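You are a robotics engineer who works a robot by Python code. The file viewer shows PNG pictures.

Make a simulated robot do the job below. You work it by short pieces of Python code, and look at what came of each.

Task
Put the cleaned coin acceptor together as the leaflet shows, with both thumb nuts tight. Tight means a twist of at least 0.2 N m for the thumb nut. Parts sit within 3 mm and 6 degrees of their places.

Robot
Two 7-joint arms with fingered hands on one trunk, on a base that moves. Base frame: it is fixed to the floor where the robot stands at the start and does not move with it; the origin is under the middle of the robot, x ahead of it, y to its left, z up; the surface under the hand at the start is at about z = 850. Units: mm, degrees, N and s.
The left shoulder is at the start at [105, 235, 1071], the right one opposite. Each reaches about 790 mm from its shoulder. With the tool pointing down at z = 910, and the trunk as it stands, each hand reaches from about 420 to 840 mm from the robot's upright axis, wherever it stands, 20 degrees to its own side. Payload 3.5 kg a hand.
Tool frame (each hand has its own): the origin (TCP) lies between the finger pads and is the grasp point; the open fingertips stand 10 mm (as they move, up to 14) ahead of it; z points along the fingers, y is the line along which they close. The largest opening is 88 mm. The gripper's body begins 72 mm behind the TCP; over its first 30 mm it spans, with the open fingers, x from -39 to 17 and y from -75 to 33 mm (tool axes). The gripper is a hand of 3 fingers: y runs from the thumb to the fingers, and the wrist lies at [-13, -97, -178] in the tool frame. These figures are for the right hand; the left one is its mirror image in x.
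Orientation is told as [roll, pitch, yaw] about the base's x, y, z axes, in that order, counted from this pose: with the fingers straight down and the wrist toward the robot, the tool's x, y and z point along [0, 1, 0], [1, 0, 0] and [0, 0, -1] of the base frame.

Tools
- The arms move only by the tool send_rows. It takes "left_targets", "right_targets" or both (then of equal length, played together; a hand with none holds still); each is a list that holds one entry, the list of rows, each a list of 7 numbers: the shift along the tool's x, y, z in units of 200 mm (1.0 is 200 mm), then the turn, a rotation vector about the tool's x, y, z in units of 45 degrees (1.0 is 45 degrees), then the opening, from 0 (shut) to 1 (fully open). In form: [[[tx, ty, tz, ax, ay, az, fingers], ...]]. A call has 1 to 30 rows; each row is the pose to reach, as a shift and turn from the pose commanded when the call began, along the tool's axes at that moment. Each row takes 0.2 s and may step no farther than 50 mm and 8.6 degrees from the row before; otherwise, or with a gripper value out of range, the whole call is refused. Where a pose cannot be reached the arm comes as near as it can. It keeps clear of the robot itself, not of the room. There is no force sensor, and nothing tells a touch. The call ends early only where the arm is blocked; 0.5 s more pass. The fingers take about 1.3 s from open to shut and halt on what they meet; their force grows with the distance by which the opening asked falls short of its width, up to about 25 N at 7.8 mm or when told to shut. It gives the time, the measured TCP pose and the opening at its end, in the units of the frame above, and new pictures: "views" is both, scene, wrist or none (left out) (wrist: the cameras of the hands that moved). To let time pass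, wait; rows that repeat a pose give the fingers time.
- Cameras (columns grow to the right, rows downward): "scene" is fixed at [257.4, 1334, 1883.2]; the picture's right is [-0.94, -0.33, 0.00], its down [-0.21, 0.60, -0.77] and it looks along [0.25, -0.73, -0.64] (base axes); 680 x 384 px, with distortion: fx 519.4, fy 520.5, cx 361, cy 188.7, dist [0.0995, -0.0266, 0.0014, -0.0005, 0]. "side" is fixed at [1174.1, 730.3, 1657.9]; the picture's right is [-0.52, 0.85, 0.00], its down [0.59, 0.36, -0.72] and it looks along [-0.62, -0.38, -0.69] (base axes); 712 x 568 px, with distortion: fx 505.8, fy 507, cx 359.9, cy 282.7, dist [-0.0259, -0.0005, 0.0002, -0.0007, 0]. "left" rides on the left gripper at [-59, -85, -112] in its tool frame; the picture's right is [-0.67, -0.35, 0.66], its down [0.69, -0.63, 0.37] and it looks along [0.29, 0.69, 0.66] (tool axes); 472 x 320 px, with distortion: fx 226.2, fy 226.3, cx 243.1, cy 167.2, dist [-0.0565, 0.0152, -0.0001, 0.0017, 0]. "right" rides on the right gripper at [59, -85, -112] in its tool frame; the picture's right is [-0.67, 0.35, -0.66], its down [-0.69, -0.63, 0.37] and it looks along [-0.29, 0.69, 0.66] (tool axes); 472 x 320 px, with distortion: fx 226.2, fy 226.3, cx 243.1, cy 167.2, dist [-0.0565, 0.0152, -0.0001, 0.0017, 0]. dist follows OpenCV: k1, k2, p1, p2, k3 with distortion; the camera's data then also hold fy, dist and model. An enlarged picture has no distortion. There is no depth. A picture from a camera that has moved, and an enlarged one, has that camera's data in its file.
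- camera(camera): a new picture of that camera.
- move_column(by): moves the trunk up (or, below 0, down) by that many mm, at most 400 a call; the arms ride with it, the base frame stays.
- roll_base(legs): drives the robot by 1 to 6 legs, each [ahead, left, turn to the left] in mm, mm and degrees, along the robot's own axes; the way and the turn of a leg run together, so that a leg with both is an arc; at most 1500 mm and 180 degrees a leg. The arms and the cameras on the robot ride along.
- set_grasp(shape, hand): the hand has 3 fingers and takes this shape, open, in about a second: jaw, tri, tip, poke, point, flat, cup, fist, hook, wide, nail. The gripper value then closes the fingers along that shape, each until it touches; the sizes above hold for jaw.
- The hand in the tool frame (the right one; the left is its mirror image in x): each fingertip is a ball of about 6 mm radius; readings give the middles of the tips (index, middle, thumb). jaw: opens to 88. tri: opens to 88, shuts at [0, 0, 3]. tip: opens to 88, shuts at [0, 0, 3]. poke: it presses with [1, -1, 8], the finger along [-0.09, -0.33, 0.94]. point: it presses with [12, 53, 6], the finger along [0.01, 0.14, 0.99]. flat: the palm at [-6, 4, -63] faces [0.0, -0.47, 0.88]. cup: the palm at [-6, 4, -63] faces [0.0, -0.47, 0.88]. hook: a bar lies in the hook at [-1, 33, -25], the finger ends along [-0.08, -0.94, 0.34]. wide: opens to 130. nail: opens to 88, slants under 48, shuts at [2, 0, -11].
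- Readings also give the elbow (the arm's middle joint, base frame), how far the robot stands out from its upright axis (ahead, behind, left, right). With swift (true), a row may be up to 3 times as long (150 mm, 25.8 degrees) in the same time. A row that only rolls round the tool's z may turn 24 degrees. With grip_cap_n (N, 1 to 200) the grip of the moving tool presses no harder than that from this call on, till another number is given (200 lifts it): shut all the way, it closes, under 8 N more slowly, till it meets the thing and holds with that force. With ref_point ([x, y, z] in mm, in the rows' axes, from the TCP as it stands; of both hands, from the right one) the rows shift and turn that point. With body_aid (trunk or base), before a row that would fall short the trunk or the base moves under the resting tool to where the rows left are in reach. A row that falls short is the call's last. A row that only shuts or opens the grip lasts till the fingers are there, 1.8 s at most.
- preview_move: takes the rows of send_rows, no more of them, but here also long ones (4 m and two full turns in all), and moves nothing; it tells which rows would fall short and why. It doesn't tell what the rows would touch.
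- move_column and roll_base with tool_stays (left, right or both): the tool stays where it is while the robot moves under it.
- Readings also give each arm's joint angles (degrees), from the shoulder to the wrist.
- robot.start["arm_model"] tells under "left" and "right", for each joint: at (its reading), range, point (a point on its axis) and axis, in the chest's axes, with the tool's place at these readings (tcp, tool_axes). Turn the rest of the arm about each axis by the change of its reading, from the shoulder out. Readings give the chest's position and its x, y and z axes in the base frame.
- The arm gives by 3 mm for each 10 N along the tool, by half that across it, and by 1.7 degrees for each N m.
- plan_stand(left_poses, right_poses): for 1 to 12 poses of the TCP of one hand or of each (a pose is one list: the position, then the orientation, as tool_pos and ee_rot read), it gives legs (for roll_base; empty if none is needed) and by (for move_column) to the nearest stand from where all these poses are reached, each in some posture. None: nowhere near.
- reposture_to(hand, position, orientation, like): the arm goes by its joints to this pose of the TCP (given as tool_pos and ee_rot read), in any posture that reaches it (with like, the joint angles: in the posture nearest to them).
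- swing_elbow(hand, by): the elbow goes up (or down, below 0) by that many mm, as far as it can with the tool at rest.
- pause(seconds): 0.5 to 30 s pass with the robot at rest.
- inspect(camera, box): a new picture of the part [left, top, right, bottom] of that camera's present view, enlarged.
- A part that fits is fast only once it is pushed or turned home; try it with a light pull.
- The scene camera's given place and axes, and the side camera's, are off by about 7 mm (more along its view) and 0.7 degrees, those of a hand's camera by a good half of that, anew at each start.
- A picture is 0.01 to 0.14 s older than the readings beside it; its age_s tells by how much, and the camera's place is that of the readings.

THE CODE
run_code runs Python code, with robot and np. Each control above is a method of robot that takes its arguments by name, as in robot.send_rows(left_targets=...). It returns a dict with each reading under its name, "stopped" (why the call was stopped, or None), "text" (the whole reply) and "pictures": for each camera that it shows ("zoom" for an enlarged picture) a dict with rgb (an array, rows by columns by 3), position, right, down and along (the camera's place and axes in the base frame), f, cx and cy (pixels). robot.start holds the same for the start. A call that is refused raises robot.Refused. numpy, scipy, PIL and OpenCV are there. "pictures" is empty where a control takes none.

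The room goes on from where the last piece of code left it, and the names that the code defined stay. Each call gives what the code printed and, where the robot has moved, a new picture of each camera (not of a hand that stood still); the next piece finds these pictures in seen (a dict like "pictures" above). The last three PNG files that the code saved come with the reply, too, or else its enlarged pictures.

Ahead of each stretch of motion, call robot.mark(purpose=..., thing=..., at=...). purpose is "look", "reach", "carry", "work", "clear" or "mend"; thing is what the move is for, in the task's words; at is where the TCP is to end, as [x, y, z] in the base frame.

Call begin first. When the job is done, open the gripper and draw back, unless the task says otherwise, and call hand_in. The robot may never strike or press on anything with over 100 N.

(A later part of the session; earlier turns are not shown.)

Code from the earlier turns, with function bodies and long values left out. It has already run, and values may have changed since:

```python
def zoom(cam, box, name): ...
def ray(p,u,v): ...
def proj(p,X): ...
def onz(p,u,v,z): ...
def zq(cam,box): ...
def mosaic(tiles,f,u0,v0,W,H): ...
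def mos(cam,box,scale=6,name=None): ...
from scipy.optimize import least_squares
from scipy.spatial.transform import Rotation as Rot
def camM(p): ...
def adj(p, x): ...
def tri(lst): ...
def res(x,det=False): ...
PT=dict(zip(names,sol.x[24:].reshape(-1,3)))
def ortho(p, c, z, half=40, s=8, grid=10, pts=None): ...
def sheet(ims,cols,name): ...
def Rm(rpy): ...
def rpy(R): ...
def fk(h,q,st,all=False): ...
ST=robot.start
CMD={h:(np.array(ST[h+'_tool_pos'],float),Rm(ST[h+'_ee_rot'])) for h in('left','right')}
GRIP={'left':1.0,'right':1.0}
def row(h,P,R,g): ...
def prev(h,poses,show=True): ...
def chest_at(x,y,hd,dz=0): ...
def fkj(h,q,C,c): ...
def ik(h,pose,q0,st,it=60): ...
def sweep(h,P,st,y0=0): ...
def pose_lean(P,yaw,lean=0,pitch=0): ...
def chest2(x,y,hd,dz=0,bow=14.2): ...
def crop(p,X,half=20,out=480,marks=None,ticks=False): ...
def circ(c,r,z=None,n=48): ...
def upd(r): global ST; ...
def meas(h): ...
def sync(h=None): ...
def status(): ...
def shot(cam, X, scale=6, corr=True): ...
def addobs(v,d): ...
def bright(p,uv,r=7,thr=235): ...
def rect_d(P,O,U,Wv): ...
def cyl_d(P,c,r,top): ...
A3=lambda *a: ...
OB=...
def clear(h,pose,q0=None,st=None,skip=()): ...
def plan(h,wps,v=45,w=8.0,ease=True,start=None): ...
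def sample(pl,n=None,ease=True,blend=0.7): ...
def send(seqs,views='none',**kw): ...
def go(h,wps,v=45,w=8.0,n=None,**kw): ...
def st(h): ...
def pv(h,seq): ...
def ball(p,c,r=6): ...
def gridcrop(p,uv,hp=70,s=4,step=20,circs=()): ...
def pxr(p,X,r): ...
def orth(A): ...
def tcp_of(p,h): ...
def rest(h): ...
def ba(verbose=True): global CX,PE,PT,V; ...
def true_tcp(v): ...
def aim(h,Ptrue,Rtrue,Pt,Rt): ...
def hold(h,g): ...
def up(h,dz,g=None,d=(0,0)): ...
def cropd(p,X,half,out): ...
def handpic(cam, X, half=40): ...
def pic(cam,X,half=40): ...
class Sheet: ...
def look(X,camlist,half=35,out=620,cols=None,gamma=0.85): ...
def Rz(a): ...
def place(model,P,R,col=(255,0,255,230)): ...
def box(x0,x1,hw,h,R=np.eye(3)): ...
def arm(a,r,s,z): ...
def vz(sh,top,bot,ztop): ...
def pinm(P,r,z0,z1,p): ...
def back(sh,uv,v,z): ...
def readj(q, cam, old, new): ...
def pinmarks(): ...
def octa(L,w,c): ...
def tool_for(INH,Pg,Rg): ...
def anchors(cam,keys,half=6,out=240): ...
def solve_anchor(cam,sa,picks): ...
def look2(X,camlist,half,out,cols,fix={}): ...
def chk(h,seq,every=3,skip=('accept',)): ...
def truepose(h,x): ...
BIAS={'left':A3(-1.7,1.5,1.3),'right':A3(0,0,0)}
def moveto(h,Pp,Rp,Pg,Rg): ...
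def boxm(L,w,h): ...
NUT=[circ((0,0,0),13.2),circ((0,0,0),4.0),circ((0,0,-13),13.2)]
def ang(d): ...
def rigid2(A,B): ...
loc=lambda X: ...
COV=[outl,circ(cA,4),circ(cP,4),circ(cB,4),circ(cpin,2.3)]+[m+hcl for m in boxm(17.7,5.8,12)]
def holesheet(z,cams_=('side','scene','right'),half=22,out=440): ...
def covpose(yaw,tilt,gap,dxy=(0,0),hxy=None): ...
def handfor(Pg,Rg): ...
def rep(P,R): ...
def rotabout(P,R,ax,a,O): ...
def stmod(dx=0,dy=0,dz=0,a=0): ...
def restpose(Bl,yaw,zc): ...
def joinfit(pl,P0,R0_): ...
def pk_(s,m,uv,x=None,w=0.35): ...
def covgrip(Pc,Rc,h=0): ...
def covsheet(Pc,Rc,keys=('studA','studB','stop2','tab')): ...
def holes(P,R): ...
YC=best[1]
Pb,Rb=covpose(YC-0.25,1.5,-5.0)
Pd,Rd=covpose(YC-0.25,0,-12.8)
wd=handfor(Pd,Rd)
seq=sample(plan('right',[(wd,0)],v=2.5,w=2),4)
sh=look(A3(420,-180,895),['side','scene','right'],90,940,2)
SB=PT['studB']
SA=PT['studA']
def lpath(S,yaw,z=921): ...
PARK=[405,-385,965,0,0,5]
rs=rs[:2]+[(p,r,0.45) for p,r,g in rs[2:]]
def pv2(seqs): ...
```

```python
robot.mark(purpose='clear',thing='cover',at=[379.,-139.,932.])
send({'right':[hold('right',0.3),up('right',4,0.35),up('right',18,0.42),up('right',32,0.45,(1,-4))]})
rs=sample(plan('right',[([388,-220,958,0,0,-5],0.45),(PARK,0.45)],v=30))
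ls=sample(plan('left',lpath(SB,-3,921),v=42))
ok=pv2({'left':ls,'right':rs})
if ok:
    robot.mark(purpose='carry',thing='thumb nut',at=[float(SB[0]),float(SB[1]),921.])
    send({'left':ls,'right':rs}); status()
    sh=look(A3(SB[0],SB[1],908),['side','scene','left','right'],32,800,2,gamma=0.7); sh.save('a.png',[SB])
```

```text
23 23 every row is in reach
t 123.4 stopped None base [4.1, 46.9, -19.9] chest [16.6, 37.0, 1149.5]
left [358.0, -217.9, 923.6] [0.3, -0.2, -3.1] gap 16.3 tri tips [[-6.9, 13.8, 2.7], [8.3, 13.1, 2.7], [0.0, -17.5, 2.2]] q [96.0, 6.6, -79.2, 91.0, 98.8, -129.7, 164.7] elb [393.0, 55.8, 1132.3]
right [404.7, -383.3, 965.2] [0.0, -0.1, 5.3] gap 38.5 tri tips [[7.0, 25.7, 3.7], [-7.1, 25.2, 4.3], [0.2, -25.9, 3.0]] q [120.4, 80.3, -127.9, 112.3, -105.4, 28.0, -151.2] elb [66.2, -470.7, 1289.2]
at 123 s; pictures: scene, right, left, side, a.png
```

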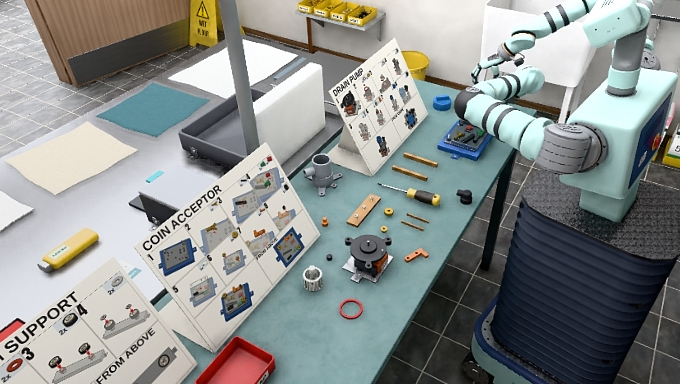

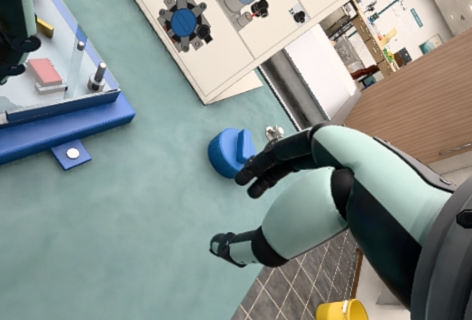

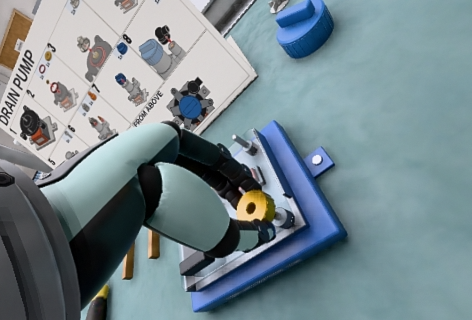

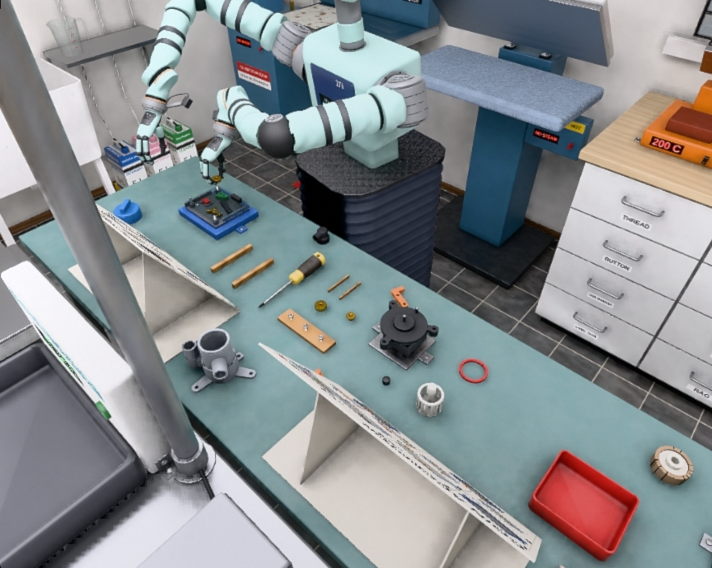

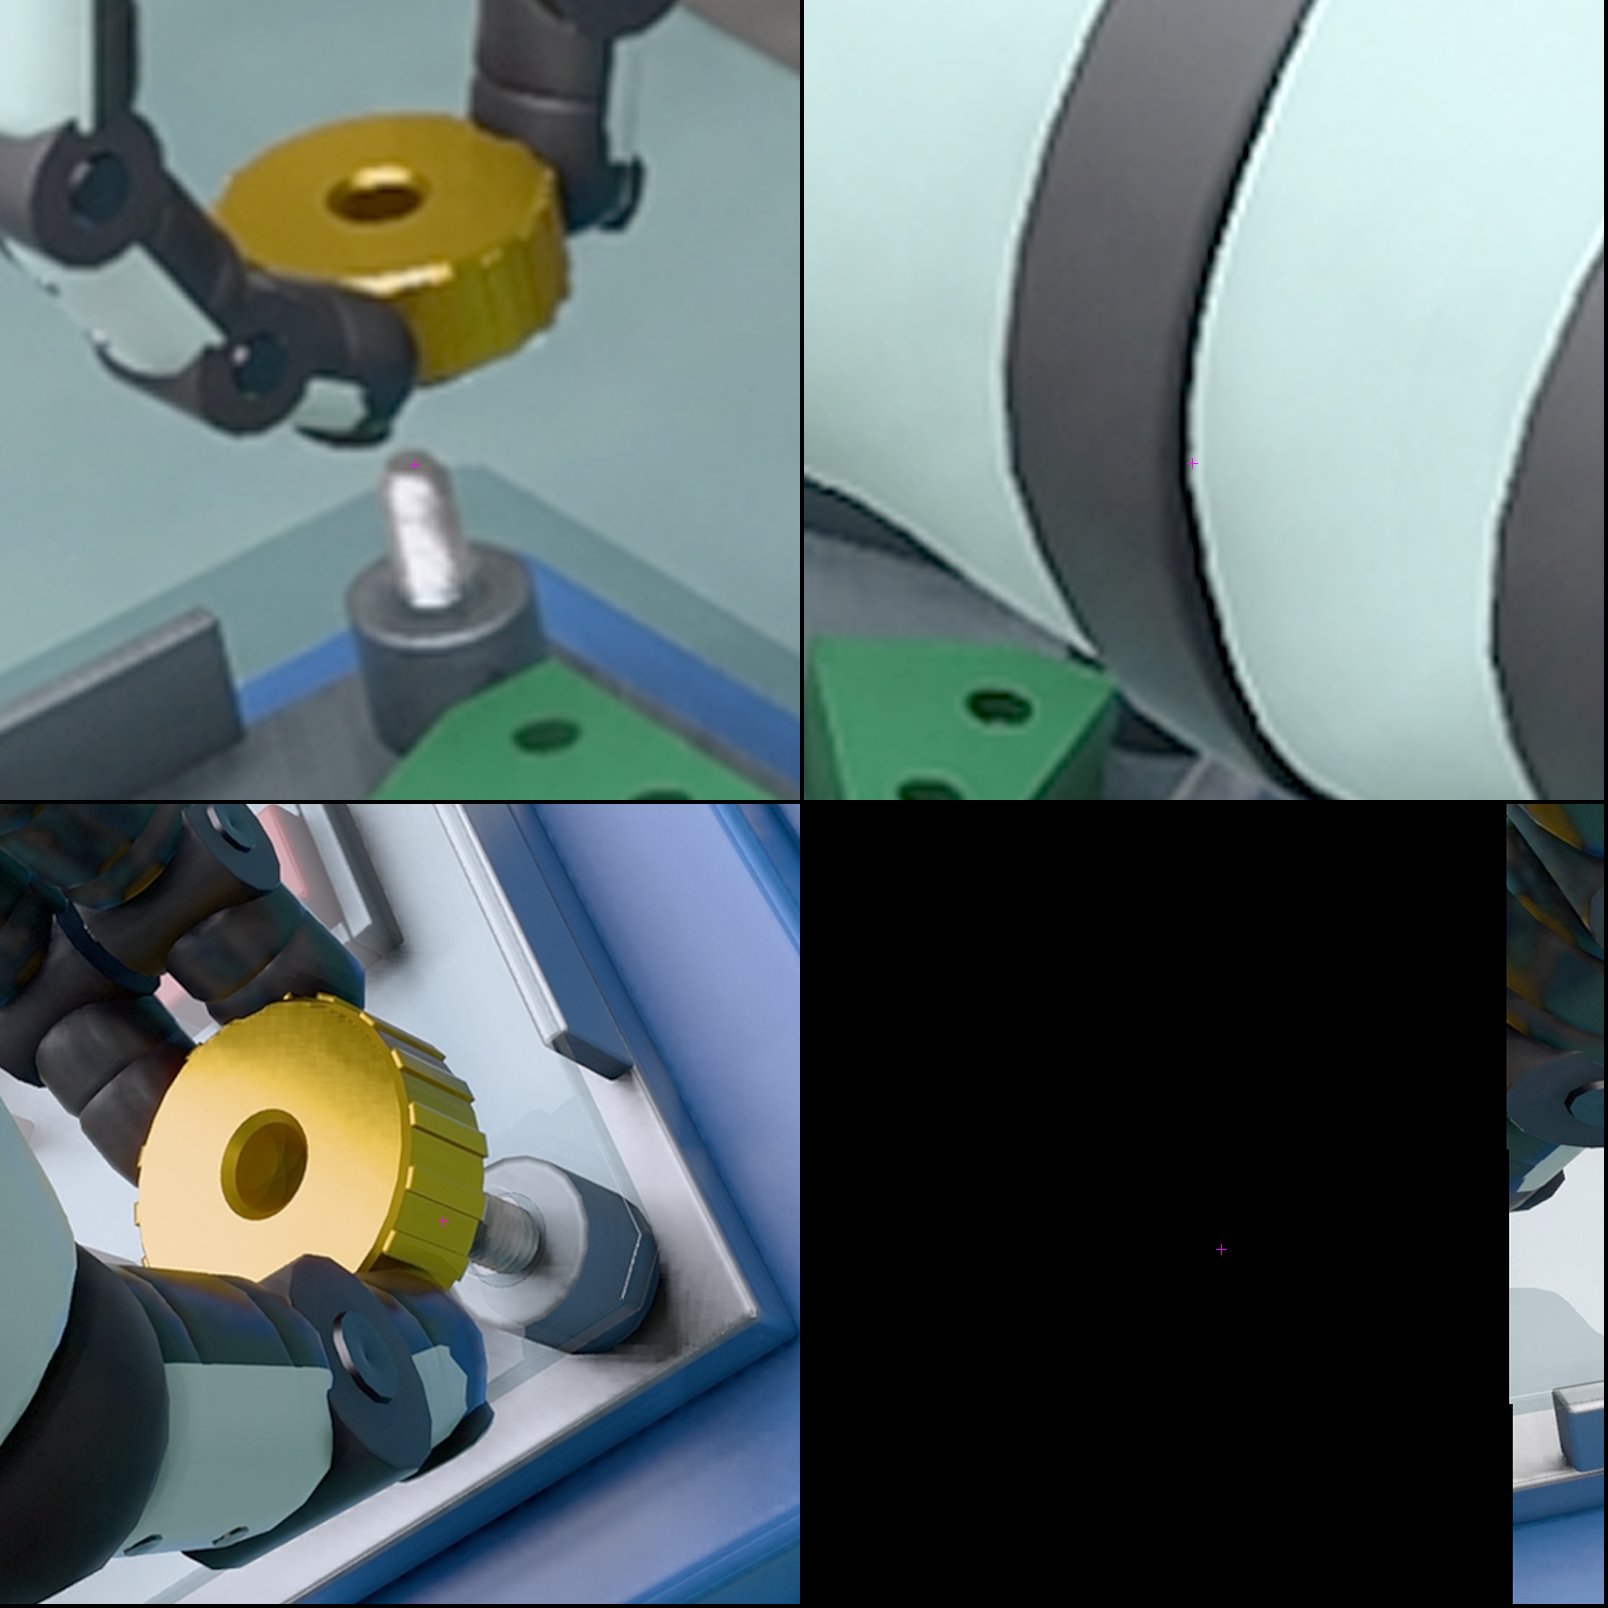

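```python
print([np.round(np.asarray(m)[[0,-1]],2).tolist() for m in NUT])
Xn=A3(359,-217.5,925)
def nutsheet(Xn,S,Sd,others=('post','standP')):
    cr=[cropd(pic('left',Xn,19),Xn,19,760),cropd(pic('side',(Xn+S)/2,24),(Xn+S)/2,24,760),cropd(pic('left',PT[Sd],13),PT[Sd],13,760),cropd(pic('left',(PT['post']+PT['standP'])/2,17),(PT['post']+PT['standP'])/2,17,760)]
    return Sheet(cr,2,0.75)
sn=nutsheet(Xn,SB,'standB'); sn.save('a.png',[SB,PT['standB'],PT['post'],PT['standP'],circ(PT['standB'],7.5),circ(PT['standP'],7.5)])
```

```text
[[[13.2, 0.0, 0.0], [13.2, -0.0, 0.0]], [[4.0, 0.0, 0.0], [4.0, -0.0, 0.0]], [[13.2, 0.0, -13.0], [13.2, -0.0, -13.0]]]
at 123 s; pictures: a.png
```

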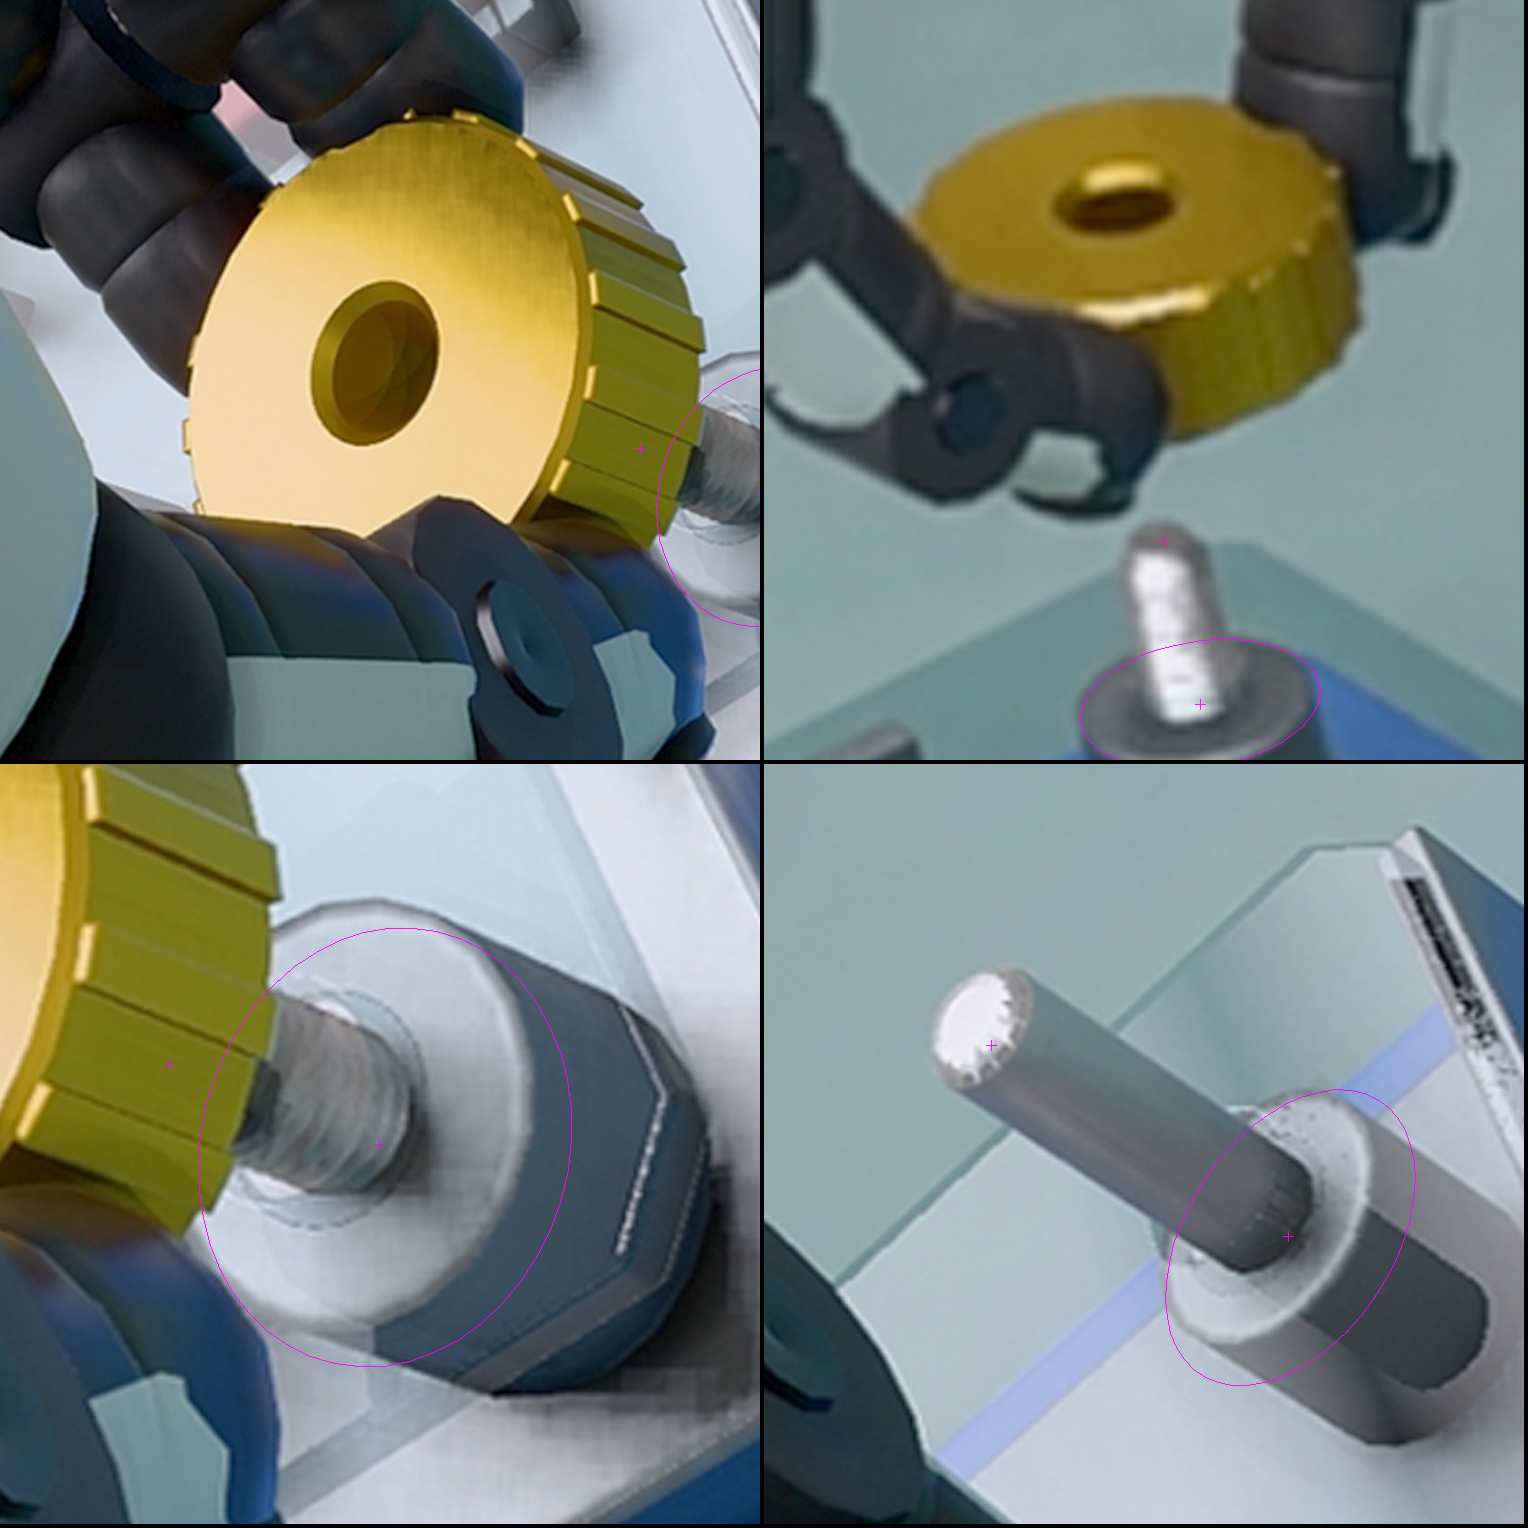

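```python
xl=solve_anchor('left',sn,{'standB':(354,1113),'post':(968,1019),'standP':(1266,1217)})
def nutfit(sn,xl,cen,rim,ribs,X0):
    def cam(uv):
        p,a=sn.at(*uv); return (adj(p,xl) if np.linalg.norm(p['position']-X0)<400 else p),np.array(a,float)
    def f(x):
        C=x[:3]; n=np.r_[x[3],x[4],1]; n/=np.linalg.norm(n); r=[]
        for uv in cen:
            p,a=cam(uv); r+=list((proj(p,C)-a)*((C-p['position'])@p['along'])/p['f']/0.12)
        for uv in rim:
            p,a=cam(uv); d=ray(p,*a); t=((C-p['position'])@n)/(d@n); r.append((np.linalg.norm(p['position']+t*d-C)-x[5])/0.2)
        for u1,u2 in ribs:
            p,a=cam(u1); p,b=cam(u2); m=np.cross(ray(p,*a),ray(p,*b)); r.append(np.degrees(m@n/np.linalg.norm(m))/0.8)
        return np.r_[r,np.degrees(x[3:5])/15]
    o=least_squares(f,np.r_[X0,0,0,12.3],loss='soft_l1'); n=np.r_[o.x[3:5],1]; n/=np.linalg.norm(n)
    print('top centre',o.x[:3].round(2),'tilt xy',np.degrees(n[:2]).round(1),'r',o.x[5].round(2),'res',o.fun[:-2].round(1).tolist()); return o.x[:3],n
Cn,nn=nutfit(sn,xl,[(374.5,363.5),(1116,207)],[(577,290),(572,380),(538,480),(555,202),(500,147),(430,128),(262,217),(207,325),(193,420),(205,500)],[((595,302),(703,350)),((587,400),(700,447)),((575,222),(686,268))],Xn)
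Ph,Rh=truepose('left',xl); print(Ph.round(1),rpy(Rh).round(1),'true-cmd',(Ph-CMD['left'][0]).round(1)); print('in hand',(Rh.T@(Cn-Ph)).round(1),np.degrees(Rh.T@nn).round(1))
print('bottom',(Cn-13*nn-SB).round(1))
def nutm(C,n):
    R=Rot.align_vectors([n],[[0,0,1]])[0].as_matrix(); return place([circ(A3(0,0,0),12.3),circ(A3(0,0,0),4),circ(A3(0,0,-9.5),13.2)],C,R)
for i in (0,2,3): sn.c[i]=adj(sn.c[i],xl)
sn.save('a.png',nutm(Cn,nn)+[SB,circ(PT['standB'],7.5),circ(PT['standP'],7.5)])
```

```text
left anchor [ 0.5   0.89 -0.01] [-0.04  0.13  0.01] res [-0.01, 0.03, 0.02, 0.12, -0.01, -0.14]
top centre [ 358.25 -218.11  925.1 ] tilt xy [0.  0.1] r 12.37 res [0.7, -0.6, 4.0, -0.0, 0.1, -0.2, 0.2, 1.2, -0.1, -1.1, -0.3, -0.1, 0.0, 0.2, 0.0, 0.4, -2.2]
[ 359.  -217.1  922.9] [ 0.1 -0.1 -3.2] true-cmd [-1.8  1.3  1.9]
in hand [-1.1 -0.7 -2.2] [  0.2   0.1 -57.3]
bottom [-2.6  0.2 10.1]
at 123 s; pictures: a.png
```

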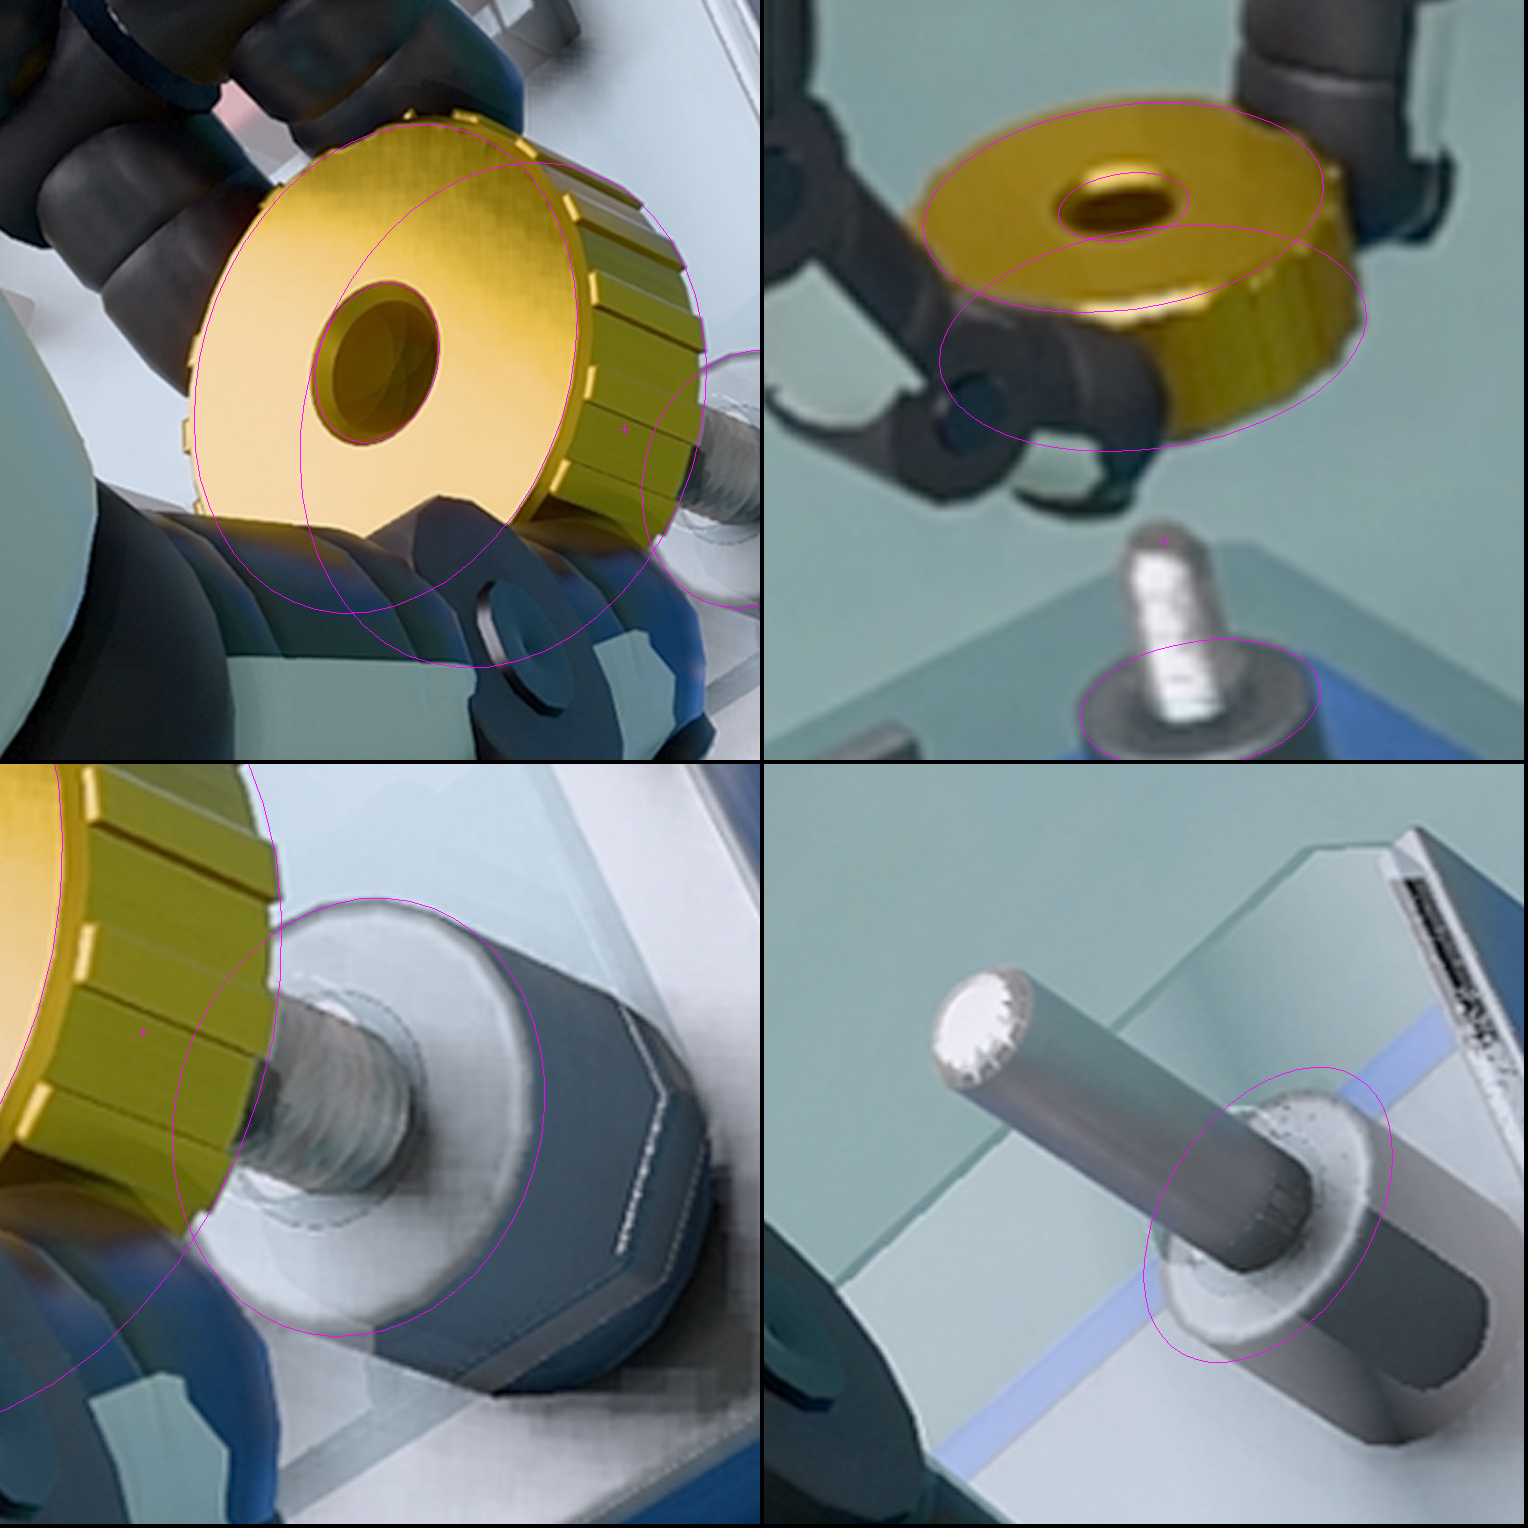

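```python
BIAS['left']=Ph-CMD['left'][0]
NH=Rh.T@(Cn-Ph)+[0,0,0]
d=np.array([2.45,-0.1])
seq=[up('left',-3,0,d*0.8),up('left',-6,0,d),up('left',-8.5,0,d),up('left',-10.5,0,d),up('left',-12,0,d),up('left',-13,0,d)]
robot.mark(purpose='carry',thing='thumb nut',at=[float(x) for x in seq[-1][0]])
send({'left':seq}); st('left')
Xn=A3(SB[0],SB[1],912.5)
sn=nutsheet(Xn,SB-[0,0,8],'standB'); sn.save('a.png',nutm(Xn,A3(0,0,1))+[PT['post'],PT['standP'],circ(PT['standB'],7.3)])
```

```text
left t 124.7 [360.6, -216.5, 908.2] [0.2, -0.2, -3.1] gap 16.1 meas-cmd [-2.7  1.9  0.2] tips [[-6.9, 13.8, 2.7], [8.3, 13.1, 2.7], [-0.4, -17.6, 3.1]] q [93, 6, -79, 90, 95, -129, 163] elb [388.5, 60.3, 1118.1]
at 125 s; pictures: scene, left, side, a.png
```

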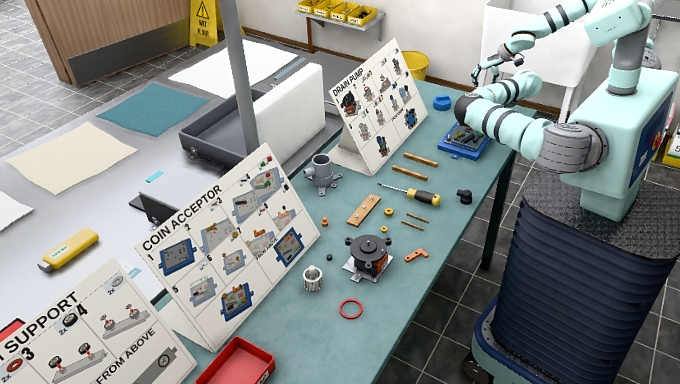

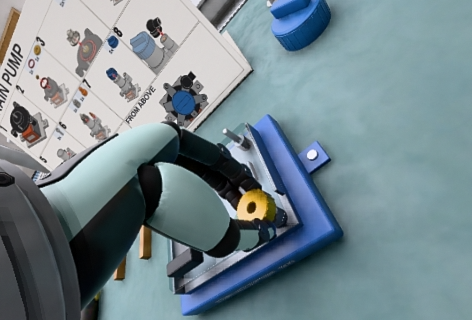

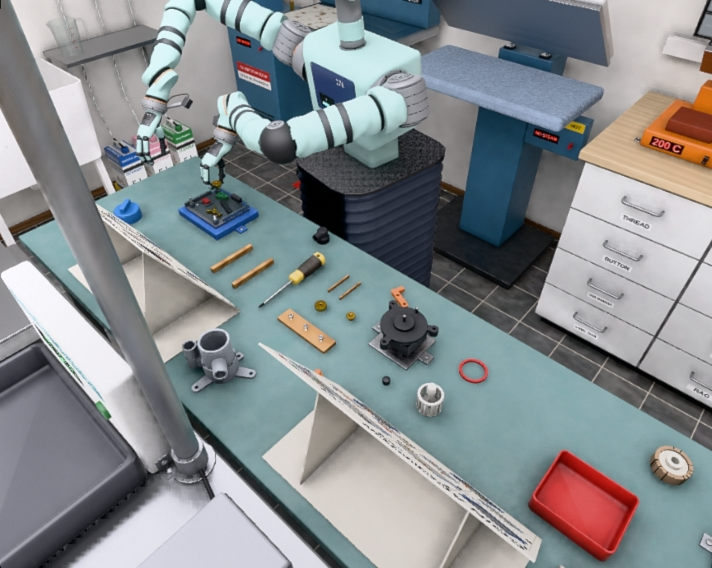

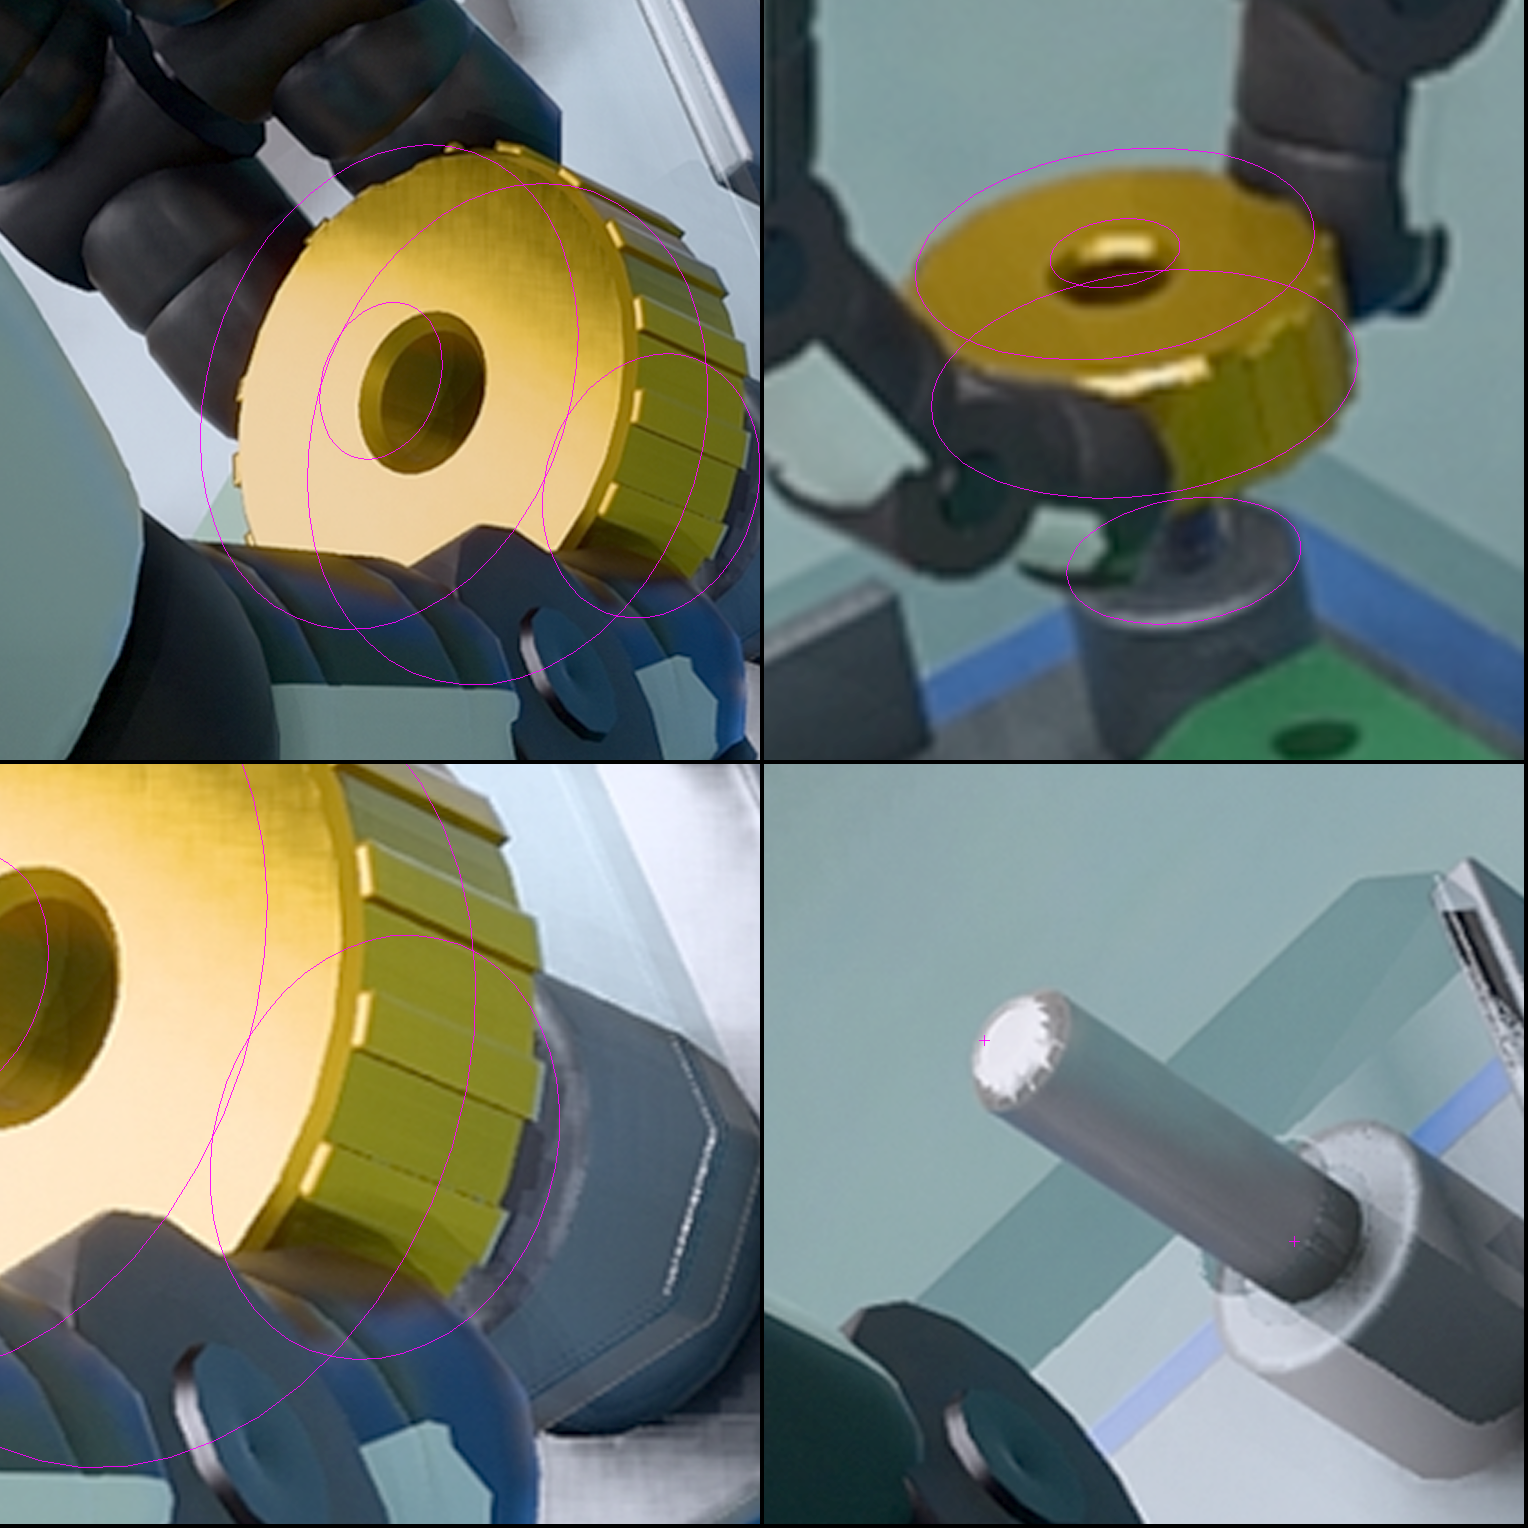

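```python
def nutz(S,zguess,cams=('side',),name='a.png',half=20):
    X=A3(S[0],S[1],zguess); cr=[cropd(pic(c,X-[0,0,6],half),X-[0,0,6],half,760) for c in cams]
    s=Sheet(cr,len(cr),0.7); s.save(name,[circ(X,12.3),circ(X,4)]); return s
def zfrom(s,uv,S):
    p,a=s.at(*uv); d=ray(p,*a); o=p['position']; t=((S[:2]-o[:2])@d[:2])/(d[:2]@d[:2]); X=o+t*d; print('z',X[2].round(2),'lateral',np.linalg.norm(X[:2]-S[:2]).round(2)); return X[2]
z0=zfrom(sn,(1113+2,270+6),SB)
robot.mark(purpose='work',thing='thumb nut',at=[float(x) for x in CMD['left'][0]-[0,0,3]])
send({'left':[up('left',-1.5,0),up('left',-3,0)]}); st('left')
s3=nutz(SB,z0-3,('side','left'))
```

```text
z 910.91 lateral 0.32
left t 125.4 [360.8, -218.7, 908.2] [0.2, -0.3, -3.2] gap 16.3 meas-cmd [-2.5 -0.3  3.2] tips [[-6.9, 13.8, 2.7], [8.3, 13.1, 2.7], [-0.4, -17.6, 3.1]] q [92, 6, -80, 90, 95, -129, 163] elb [390.4, 57.7, 1115.8]
at 125 s; pictures: scene, side, a.png
```

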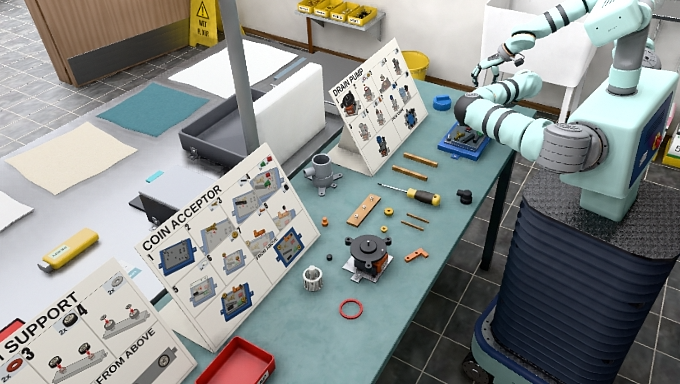

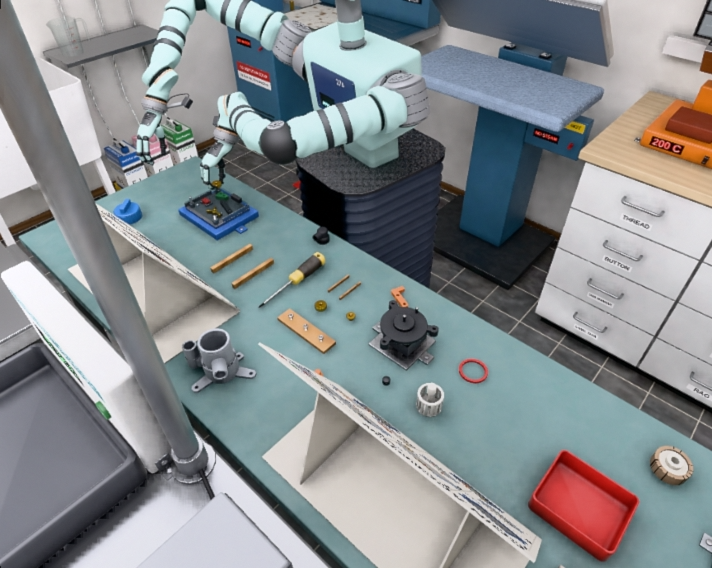

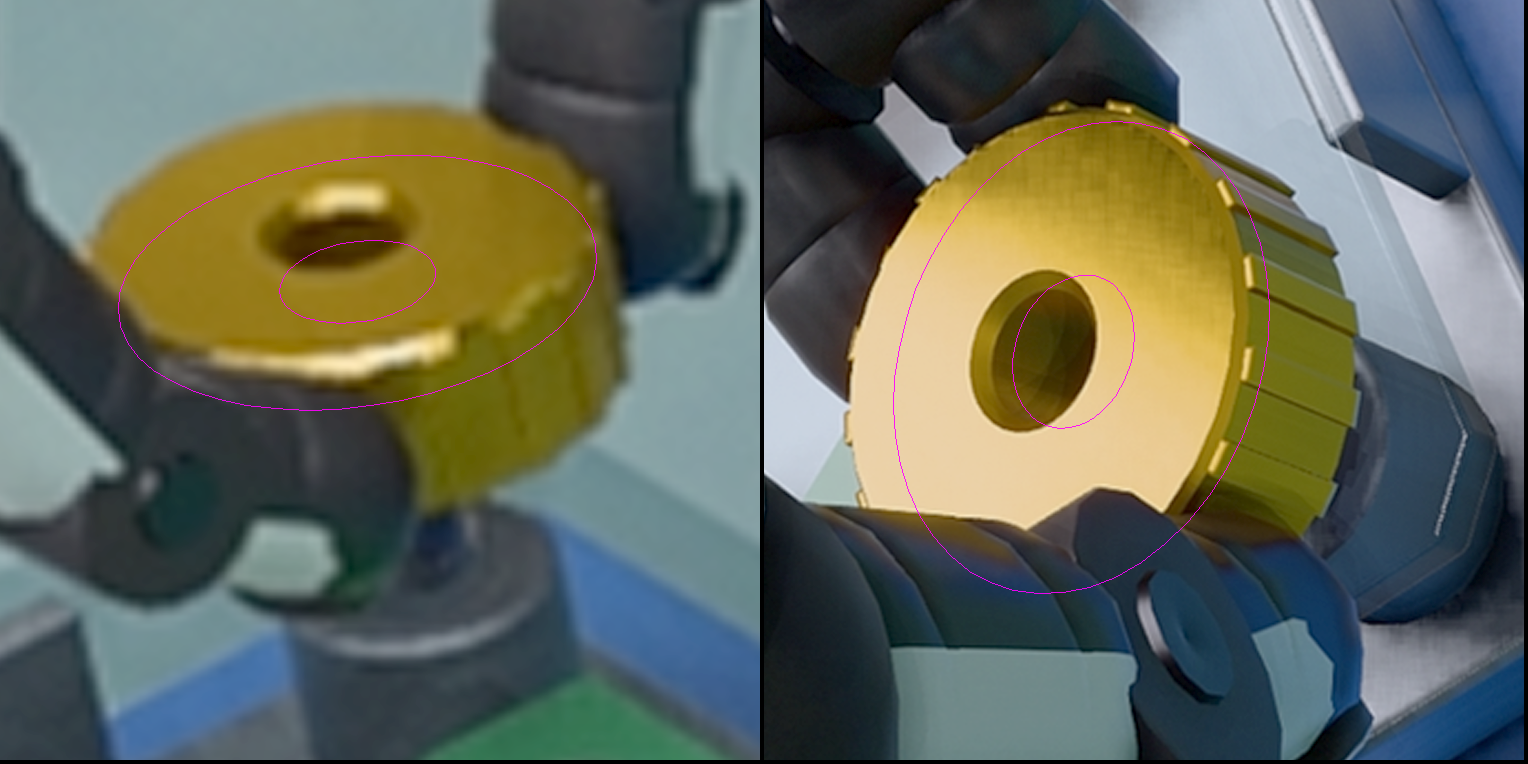

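```python
def tw_rows(h,axis,steps):
    """steps: list of (cw angle from the call's start, dz, grip); turn about the vertical through axis (commanded frame)"""
    P,R=CMD[h]; rows=[]; last=None
    zt=R.T@A3(0,0,-1)
    for a,dz,g in steps:
        d=Rz(-a); Pn=np.r_[axis[:2],0]+d@(P-np.r_[axis[:2],0])+[0,0,dz]
        rows.append([float(v) for v in list(R.T@(Pn-P)/200)+list(zt*a/45)+[g]]); last=(Pn,d@R,g)
    return rows,last
def twist(h,axis,steps,other=None,**kw):
    rows,last=tw_rows(h,axis,steps); a={h+'_targets':[rows]}
    if other:
        oh,os_=other; n=max(len(rows),len(os_)); rows+=[rows[-1]]*(n-len(rows)); os_=os_+[os_[-1]]*(n-len(os_)); a[oh+'_targets']=[[row(oh,*x) for x in os_]]
    r=upd(robot.send_rows(views='none',**a,**kw)); CMD[h]=last[:2]; GRIP[h]=last[2]
    if other: CMD[oh]=(np.array(os_[-1][0],float),os_[-1][1]); GRIP[oh]=os_[-1][2]
    if r['stopped'] or 'short' in r['text']: print('!!',r['stopped'],[l for l in r['text'].split('\n') if 'short' in l or 'block' in l])
    return r
def ramp(T,step=22):
    n=int(np.ceil(abs(T)/step+0.9)); w=np.ones(n); 
    if n>2: w[0]=0.6; w[-1]=0.5
    return list(np.cumsum(w)/w.sum()*T)
axL=SB-BIAS['left']
rows,_=tw_rows('left',axL,[(a,1.2,0) for a in np.arange(15,361,15)])
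print(robot.preview_move(left_targets=[rows])['text'].split('\n')[0]); print(ST["left joints allow a turn about the tool's z of"])
q=ST['left_joint angles']
for a in range(0,300,30):
    c=clear('left',[SB[0],SB[1],908,0,0,-3-a],q,skip=('accept',)); q=c[2]; print(a,c)
```

```text
left hand would fall short: row 14, 15, 16, 17, 18, 19, 20, 21, 22, 23, 24 (row 14: the arm would meet the robot's body; short by 0.0 mm and 11.0 degrees; another posture of the arm reaches the last pose; with body_aid the robot looks for a place from which the rows are in reach)
[200.0, -10.0]
0 ([(180, 'elbowpart', 'fore0.0'), (188, 'elbowpart', 'fore0.2'), (199, 'driver', 'fore0.0')], np.float64(0.0), [92.0, 6.0, -79.0, 89.0, 94.0, -128.0, 162.0], [388.0, 57.0, 1117.0])
30 ([(144, 'elbowpart', 'fore0.0'), (149, 'elbowpart', 'fore0.2'), (151, 'driver', 'fore0.0')], np.float64(0.0), [83.0, 14.0, -74.0, 100.0, 73.0, -110.0, 123.0], [409.0, 105.0, 1084.0])
60 ([(139, 'driver', 'fore0.0'), (142, 'elbowpart', 'fore0.2'), (143, 'elbowpart', 'fore0.0')], np.float64(0.0), [80.0, 21.0, -71.0, 103.0, 68.0, -84.0, 81.0], [425.0, 144.0, 1079.0])
90 ([(142, 'driver', 'fore0.0'), (146, 'elbowpart', 'fore0.2'), (149, 'driver', 'fore0.2')], np.float64(0.0), [80.0, 24.0, -70.0, 97.0, 83.0, -66.0, 34.0], [430.0, 160.0, 1083.0])
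120 ([(139, 'driver', 'fore0.0'), (142, 'elbowpart', 'fore0.0'), (145, 'elbowpart', 'fore0.2')], np.float64(0.0), [80.0, 21.0, -66.0, 84.0, 111.0, -71.0, -12.0], [424.0, 143.0, 1079.0])
150 ([(145, 'elbowpart', 'fore0.0'), (153, 'driver', 'fore0.0'), (156, 'elbowpart', 'fore0.2')], np.float64(0.0), [83.0, 12.0, -63.0, 65.0, 133.0, -94.0, -42.0], [406.0, 98.0, 1084.0])
180 ([(167, 'elbowpart', 'fore0.0'), (179, 'drainleaf', 'fore1.0'), (182, 'drainleaf', 'h8')], np.float64(0.0), [88.0, -1.0, -61.0, 42.0, 148.0, -123.0, -61.0], [367.0, 37.0, 1100.0])
210 ([(172, 'drainleaf', 'h9'), (193, 'drainleaf', 'h8'), (194, 'drainleaf', 'fore1.0')], np.float64(4.5), [98.0, -17.0, -58.0, 11.0, 154.0, -150.0, -81.0], [294.0, -27.0, 1127.0])
240 ([(174, 'drainleaf', 'h9'), (223, 'drainleaf', 'h4'), (226, 'drainleaf', 'h6')], np.float64(9.6), [102.0, -21.0, -73.0, 11.0, 164.0, -161.0, -99.0], [272.0, -39.0, 1129.0])
270 ([(201, 'drainleaf', 'h9'), (237, 'drainleaf', 'h4'), (241, 'elbowpart', 'fore0.0')], np.float64(0.2), [105.0, -22.0, -90.0, 19.0, 162.0, -154.0, -129.0], [267.0, -42.0, 1133.0])
at 125 s; pictures: scene, side
```

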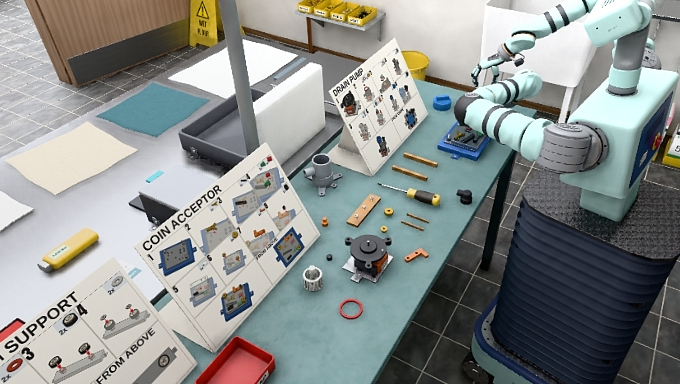

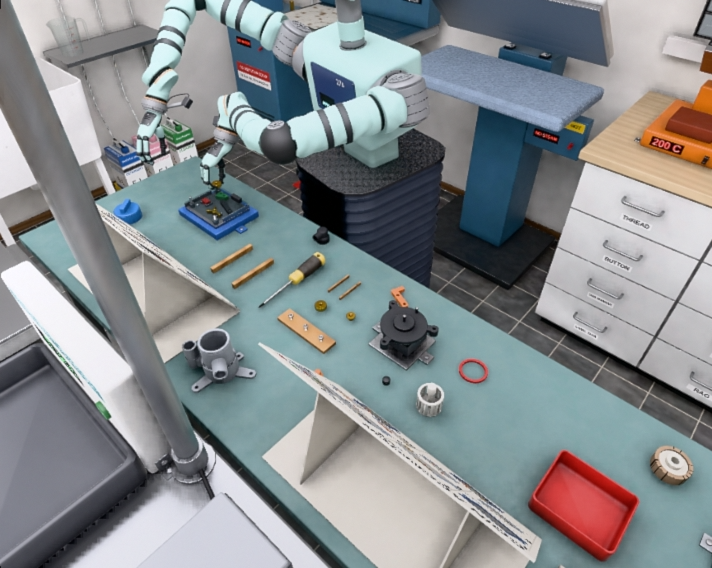

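```python
an=ramp(180,16)
robot.mark(purpose='work',thing='thumb nut',at=[float(SB[0]),float(SB[1]),908.])
twist('left',axL,[(a,min(1.0,0.5*(i+1))-a/360,0) for i,a in enumerate(an)]); st('left')
s3=nutz(SB,910.4,('side','left'))
```

```text
left t 128.7 [359.9, -219.3, 907.9] [-0.1, -0.2, 176.9] gap 17.4 meas-cmd [-2.1  1.4  2.4] tips [[-6.9, 13.8, 2.7], [7.4, 12.1, 2.2], [0.6, -17.4, 2.1]] q [89, -1, -62, 42, 148, -122, -60] elb [370.3, 38.9, 1103.4]
at 129 s; pictures: scene, left, side, a.png
```

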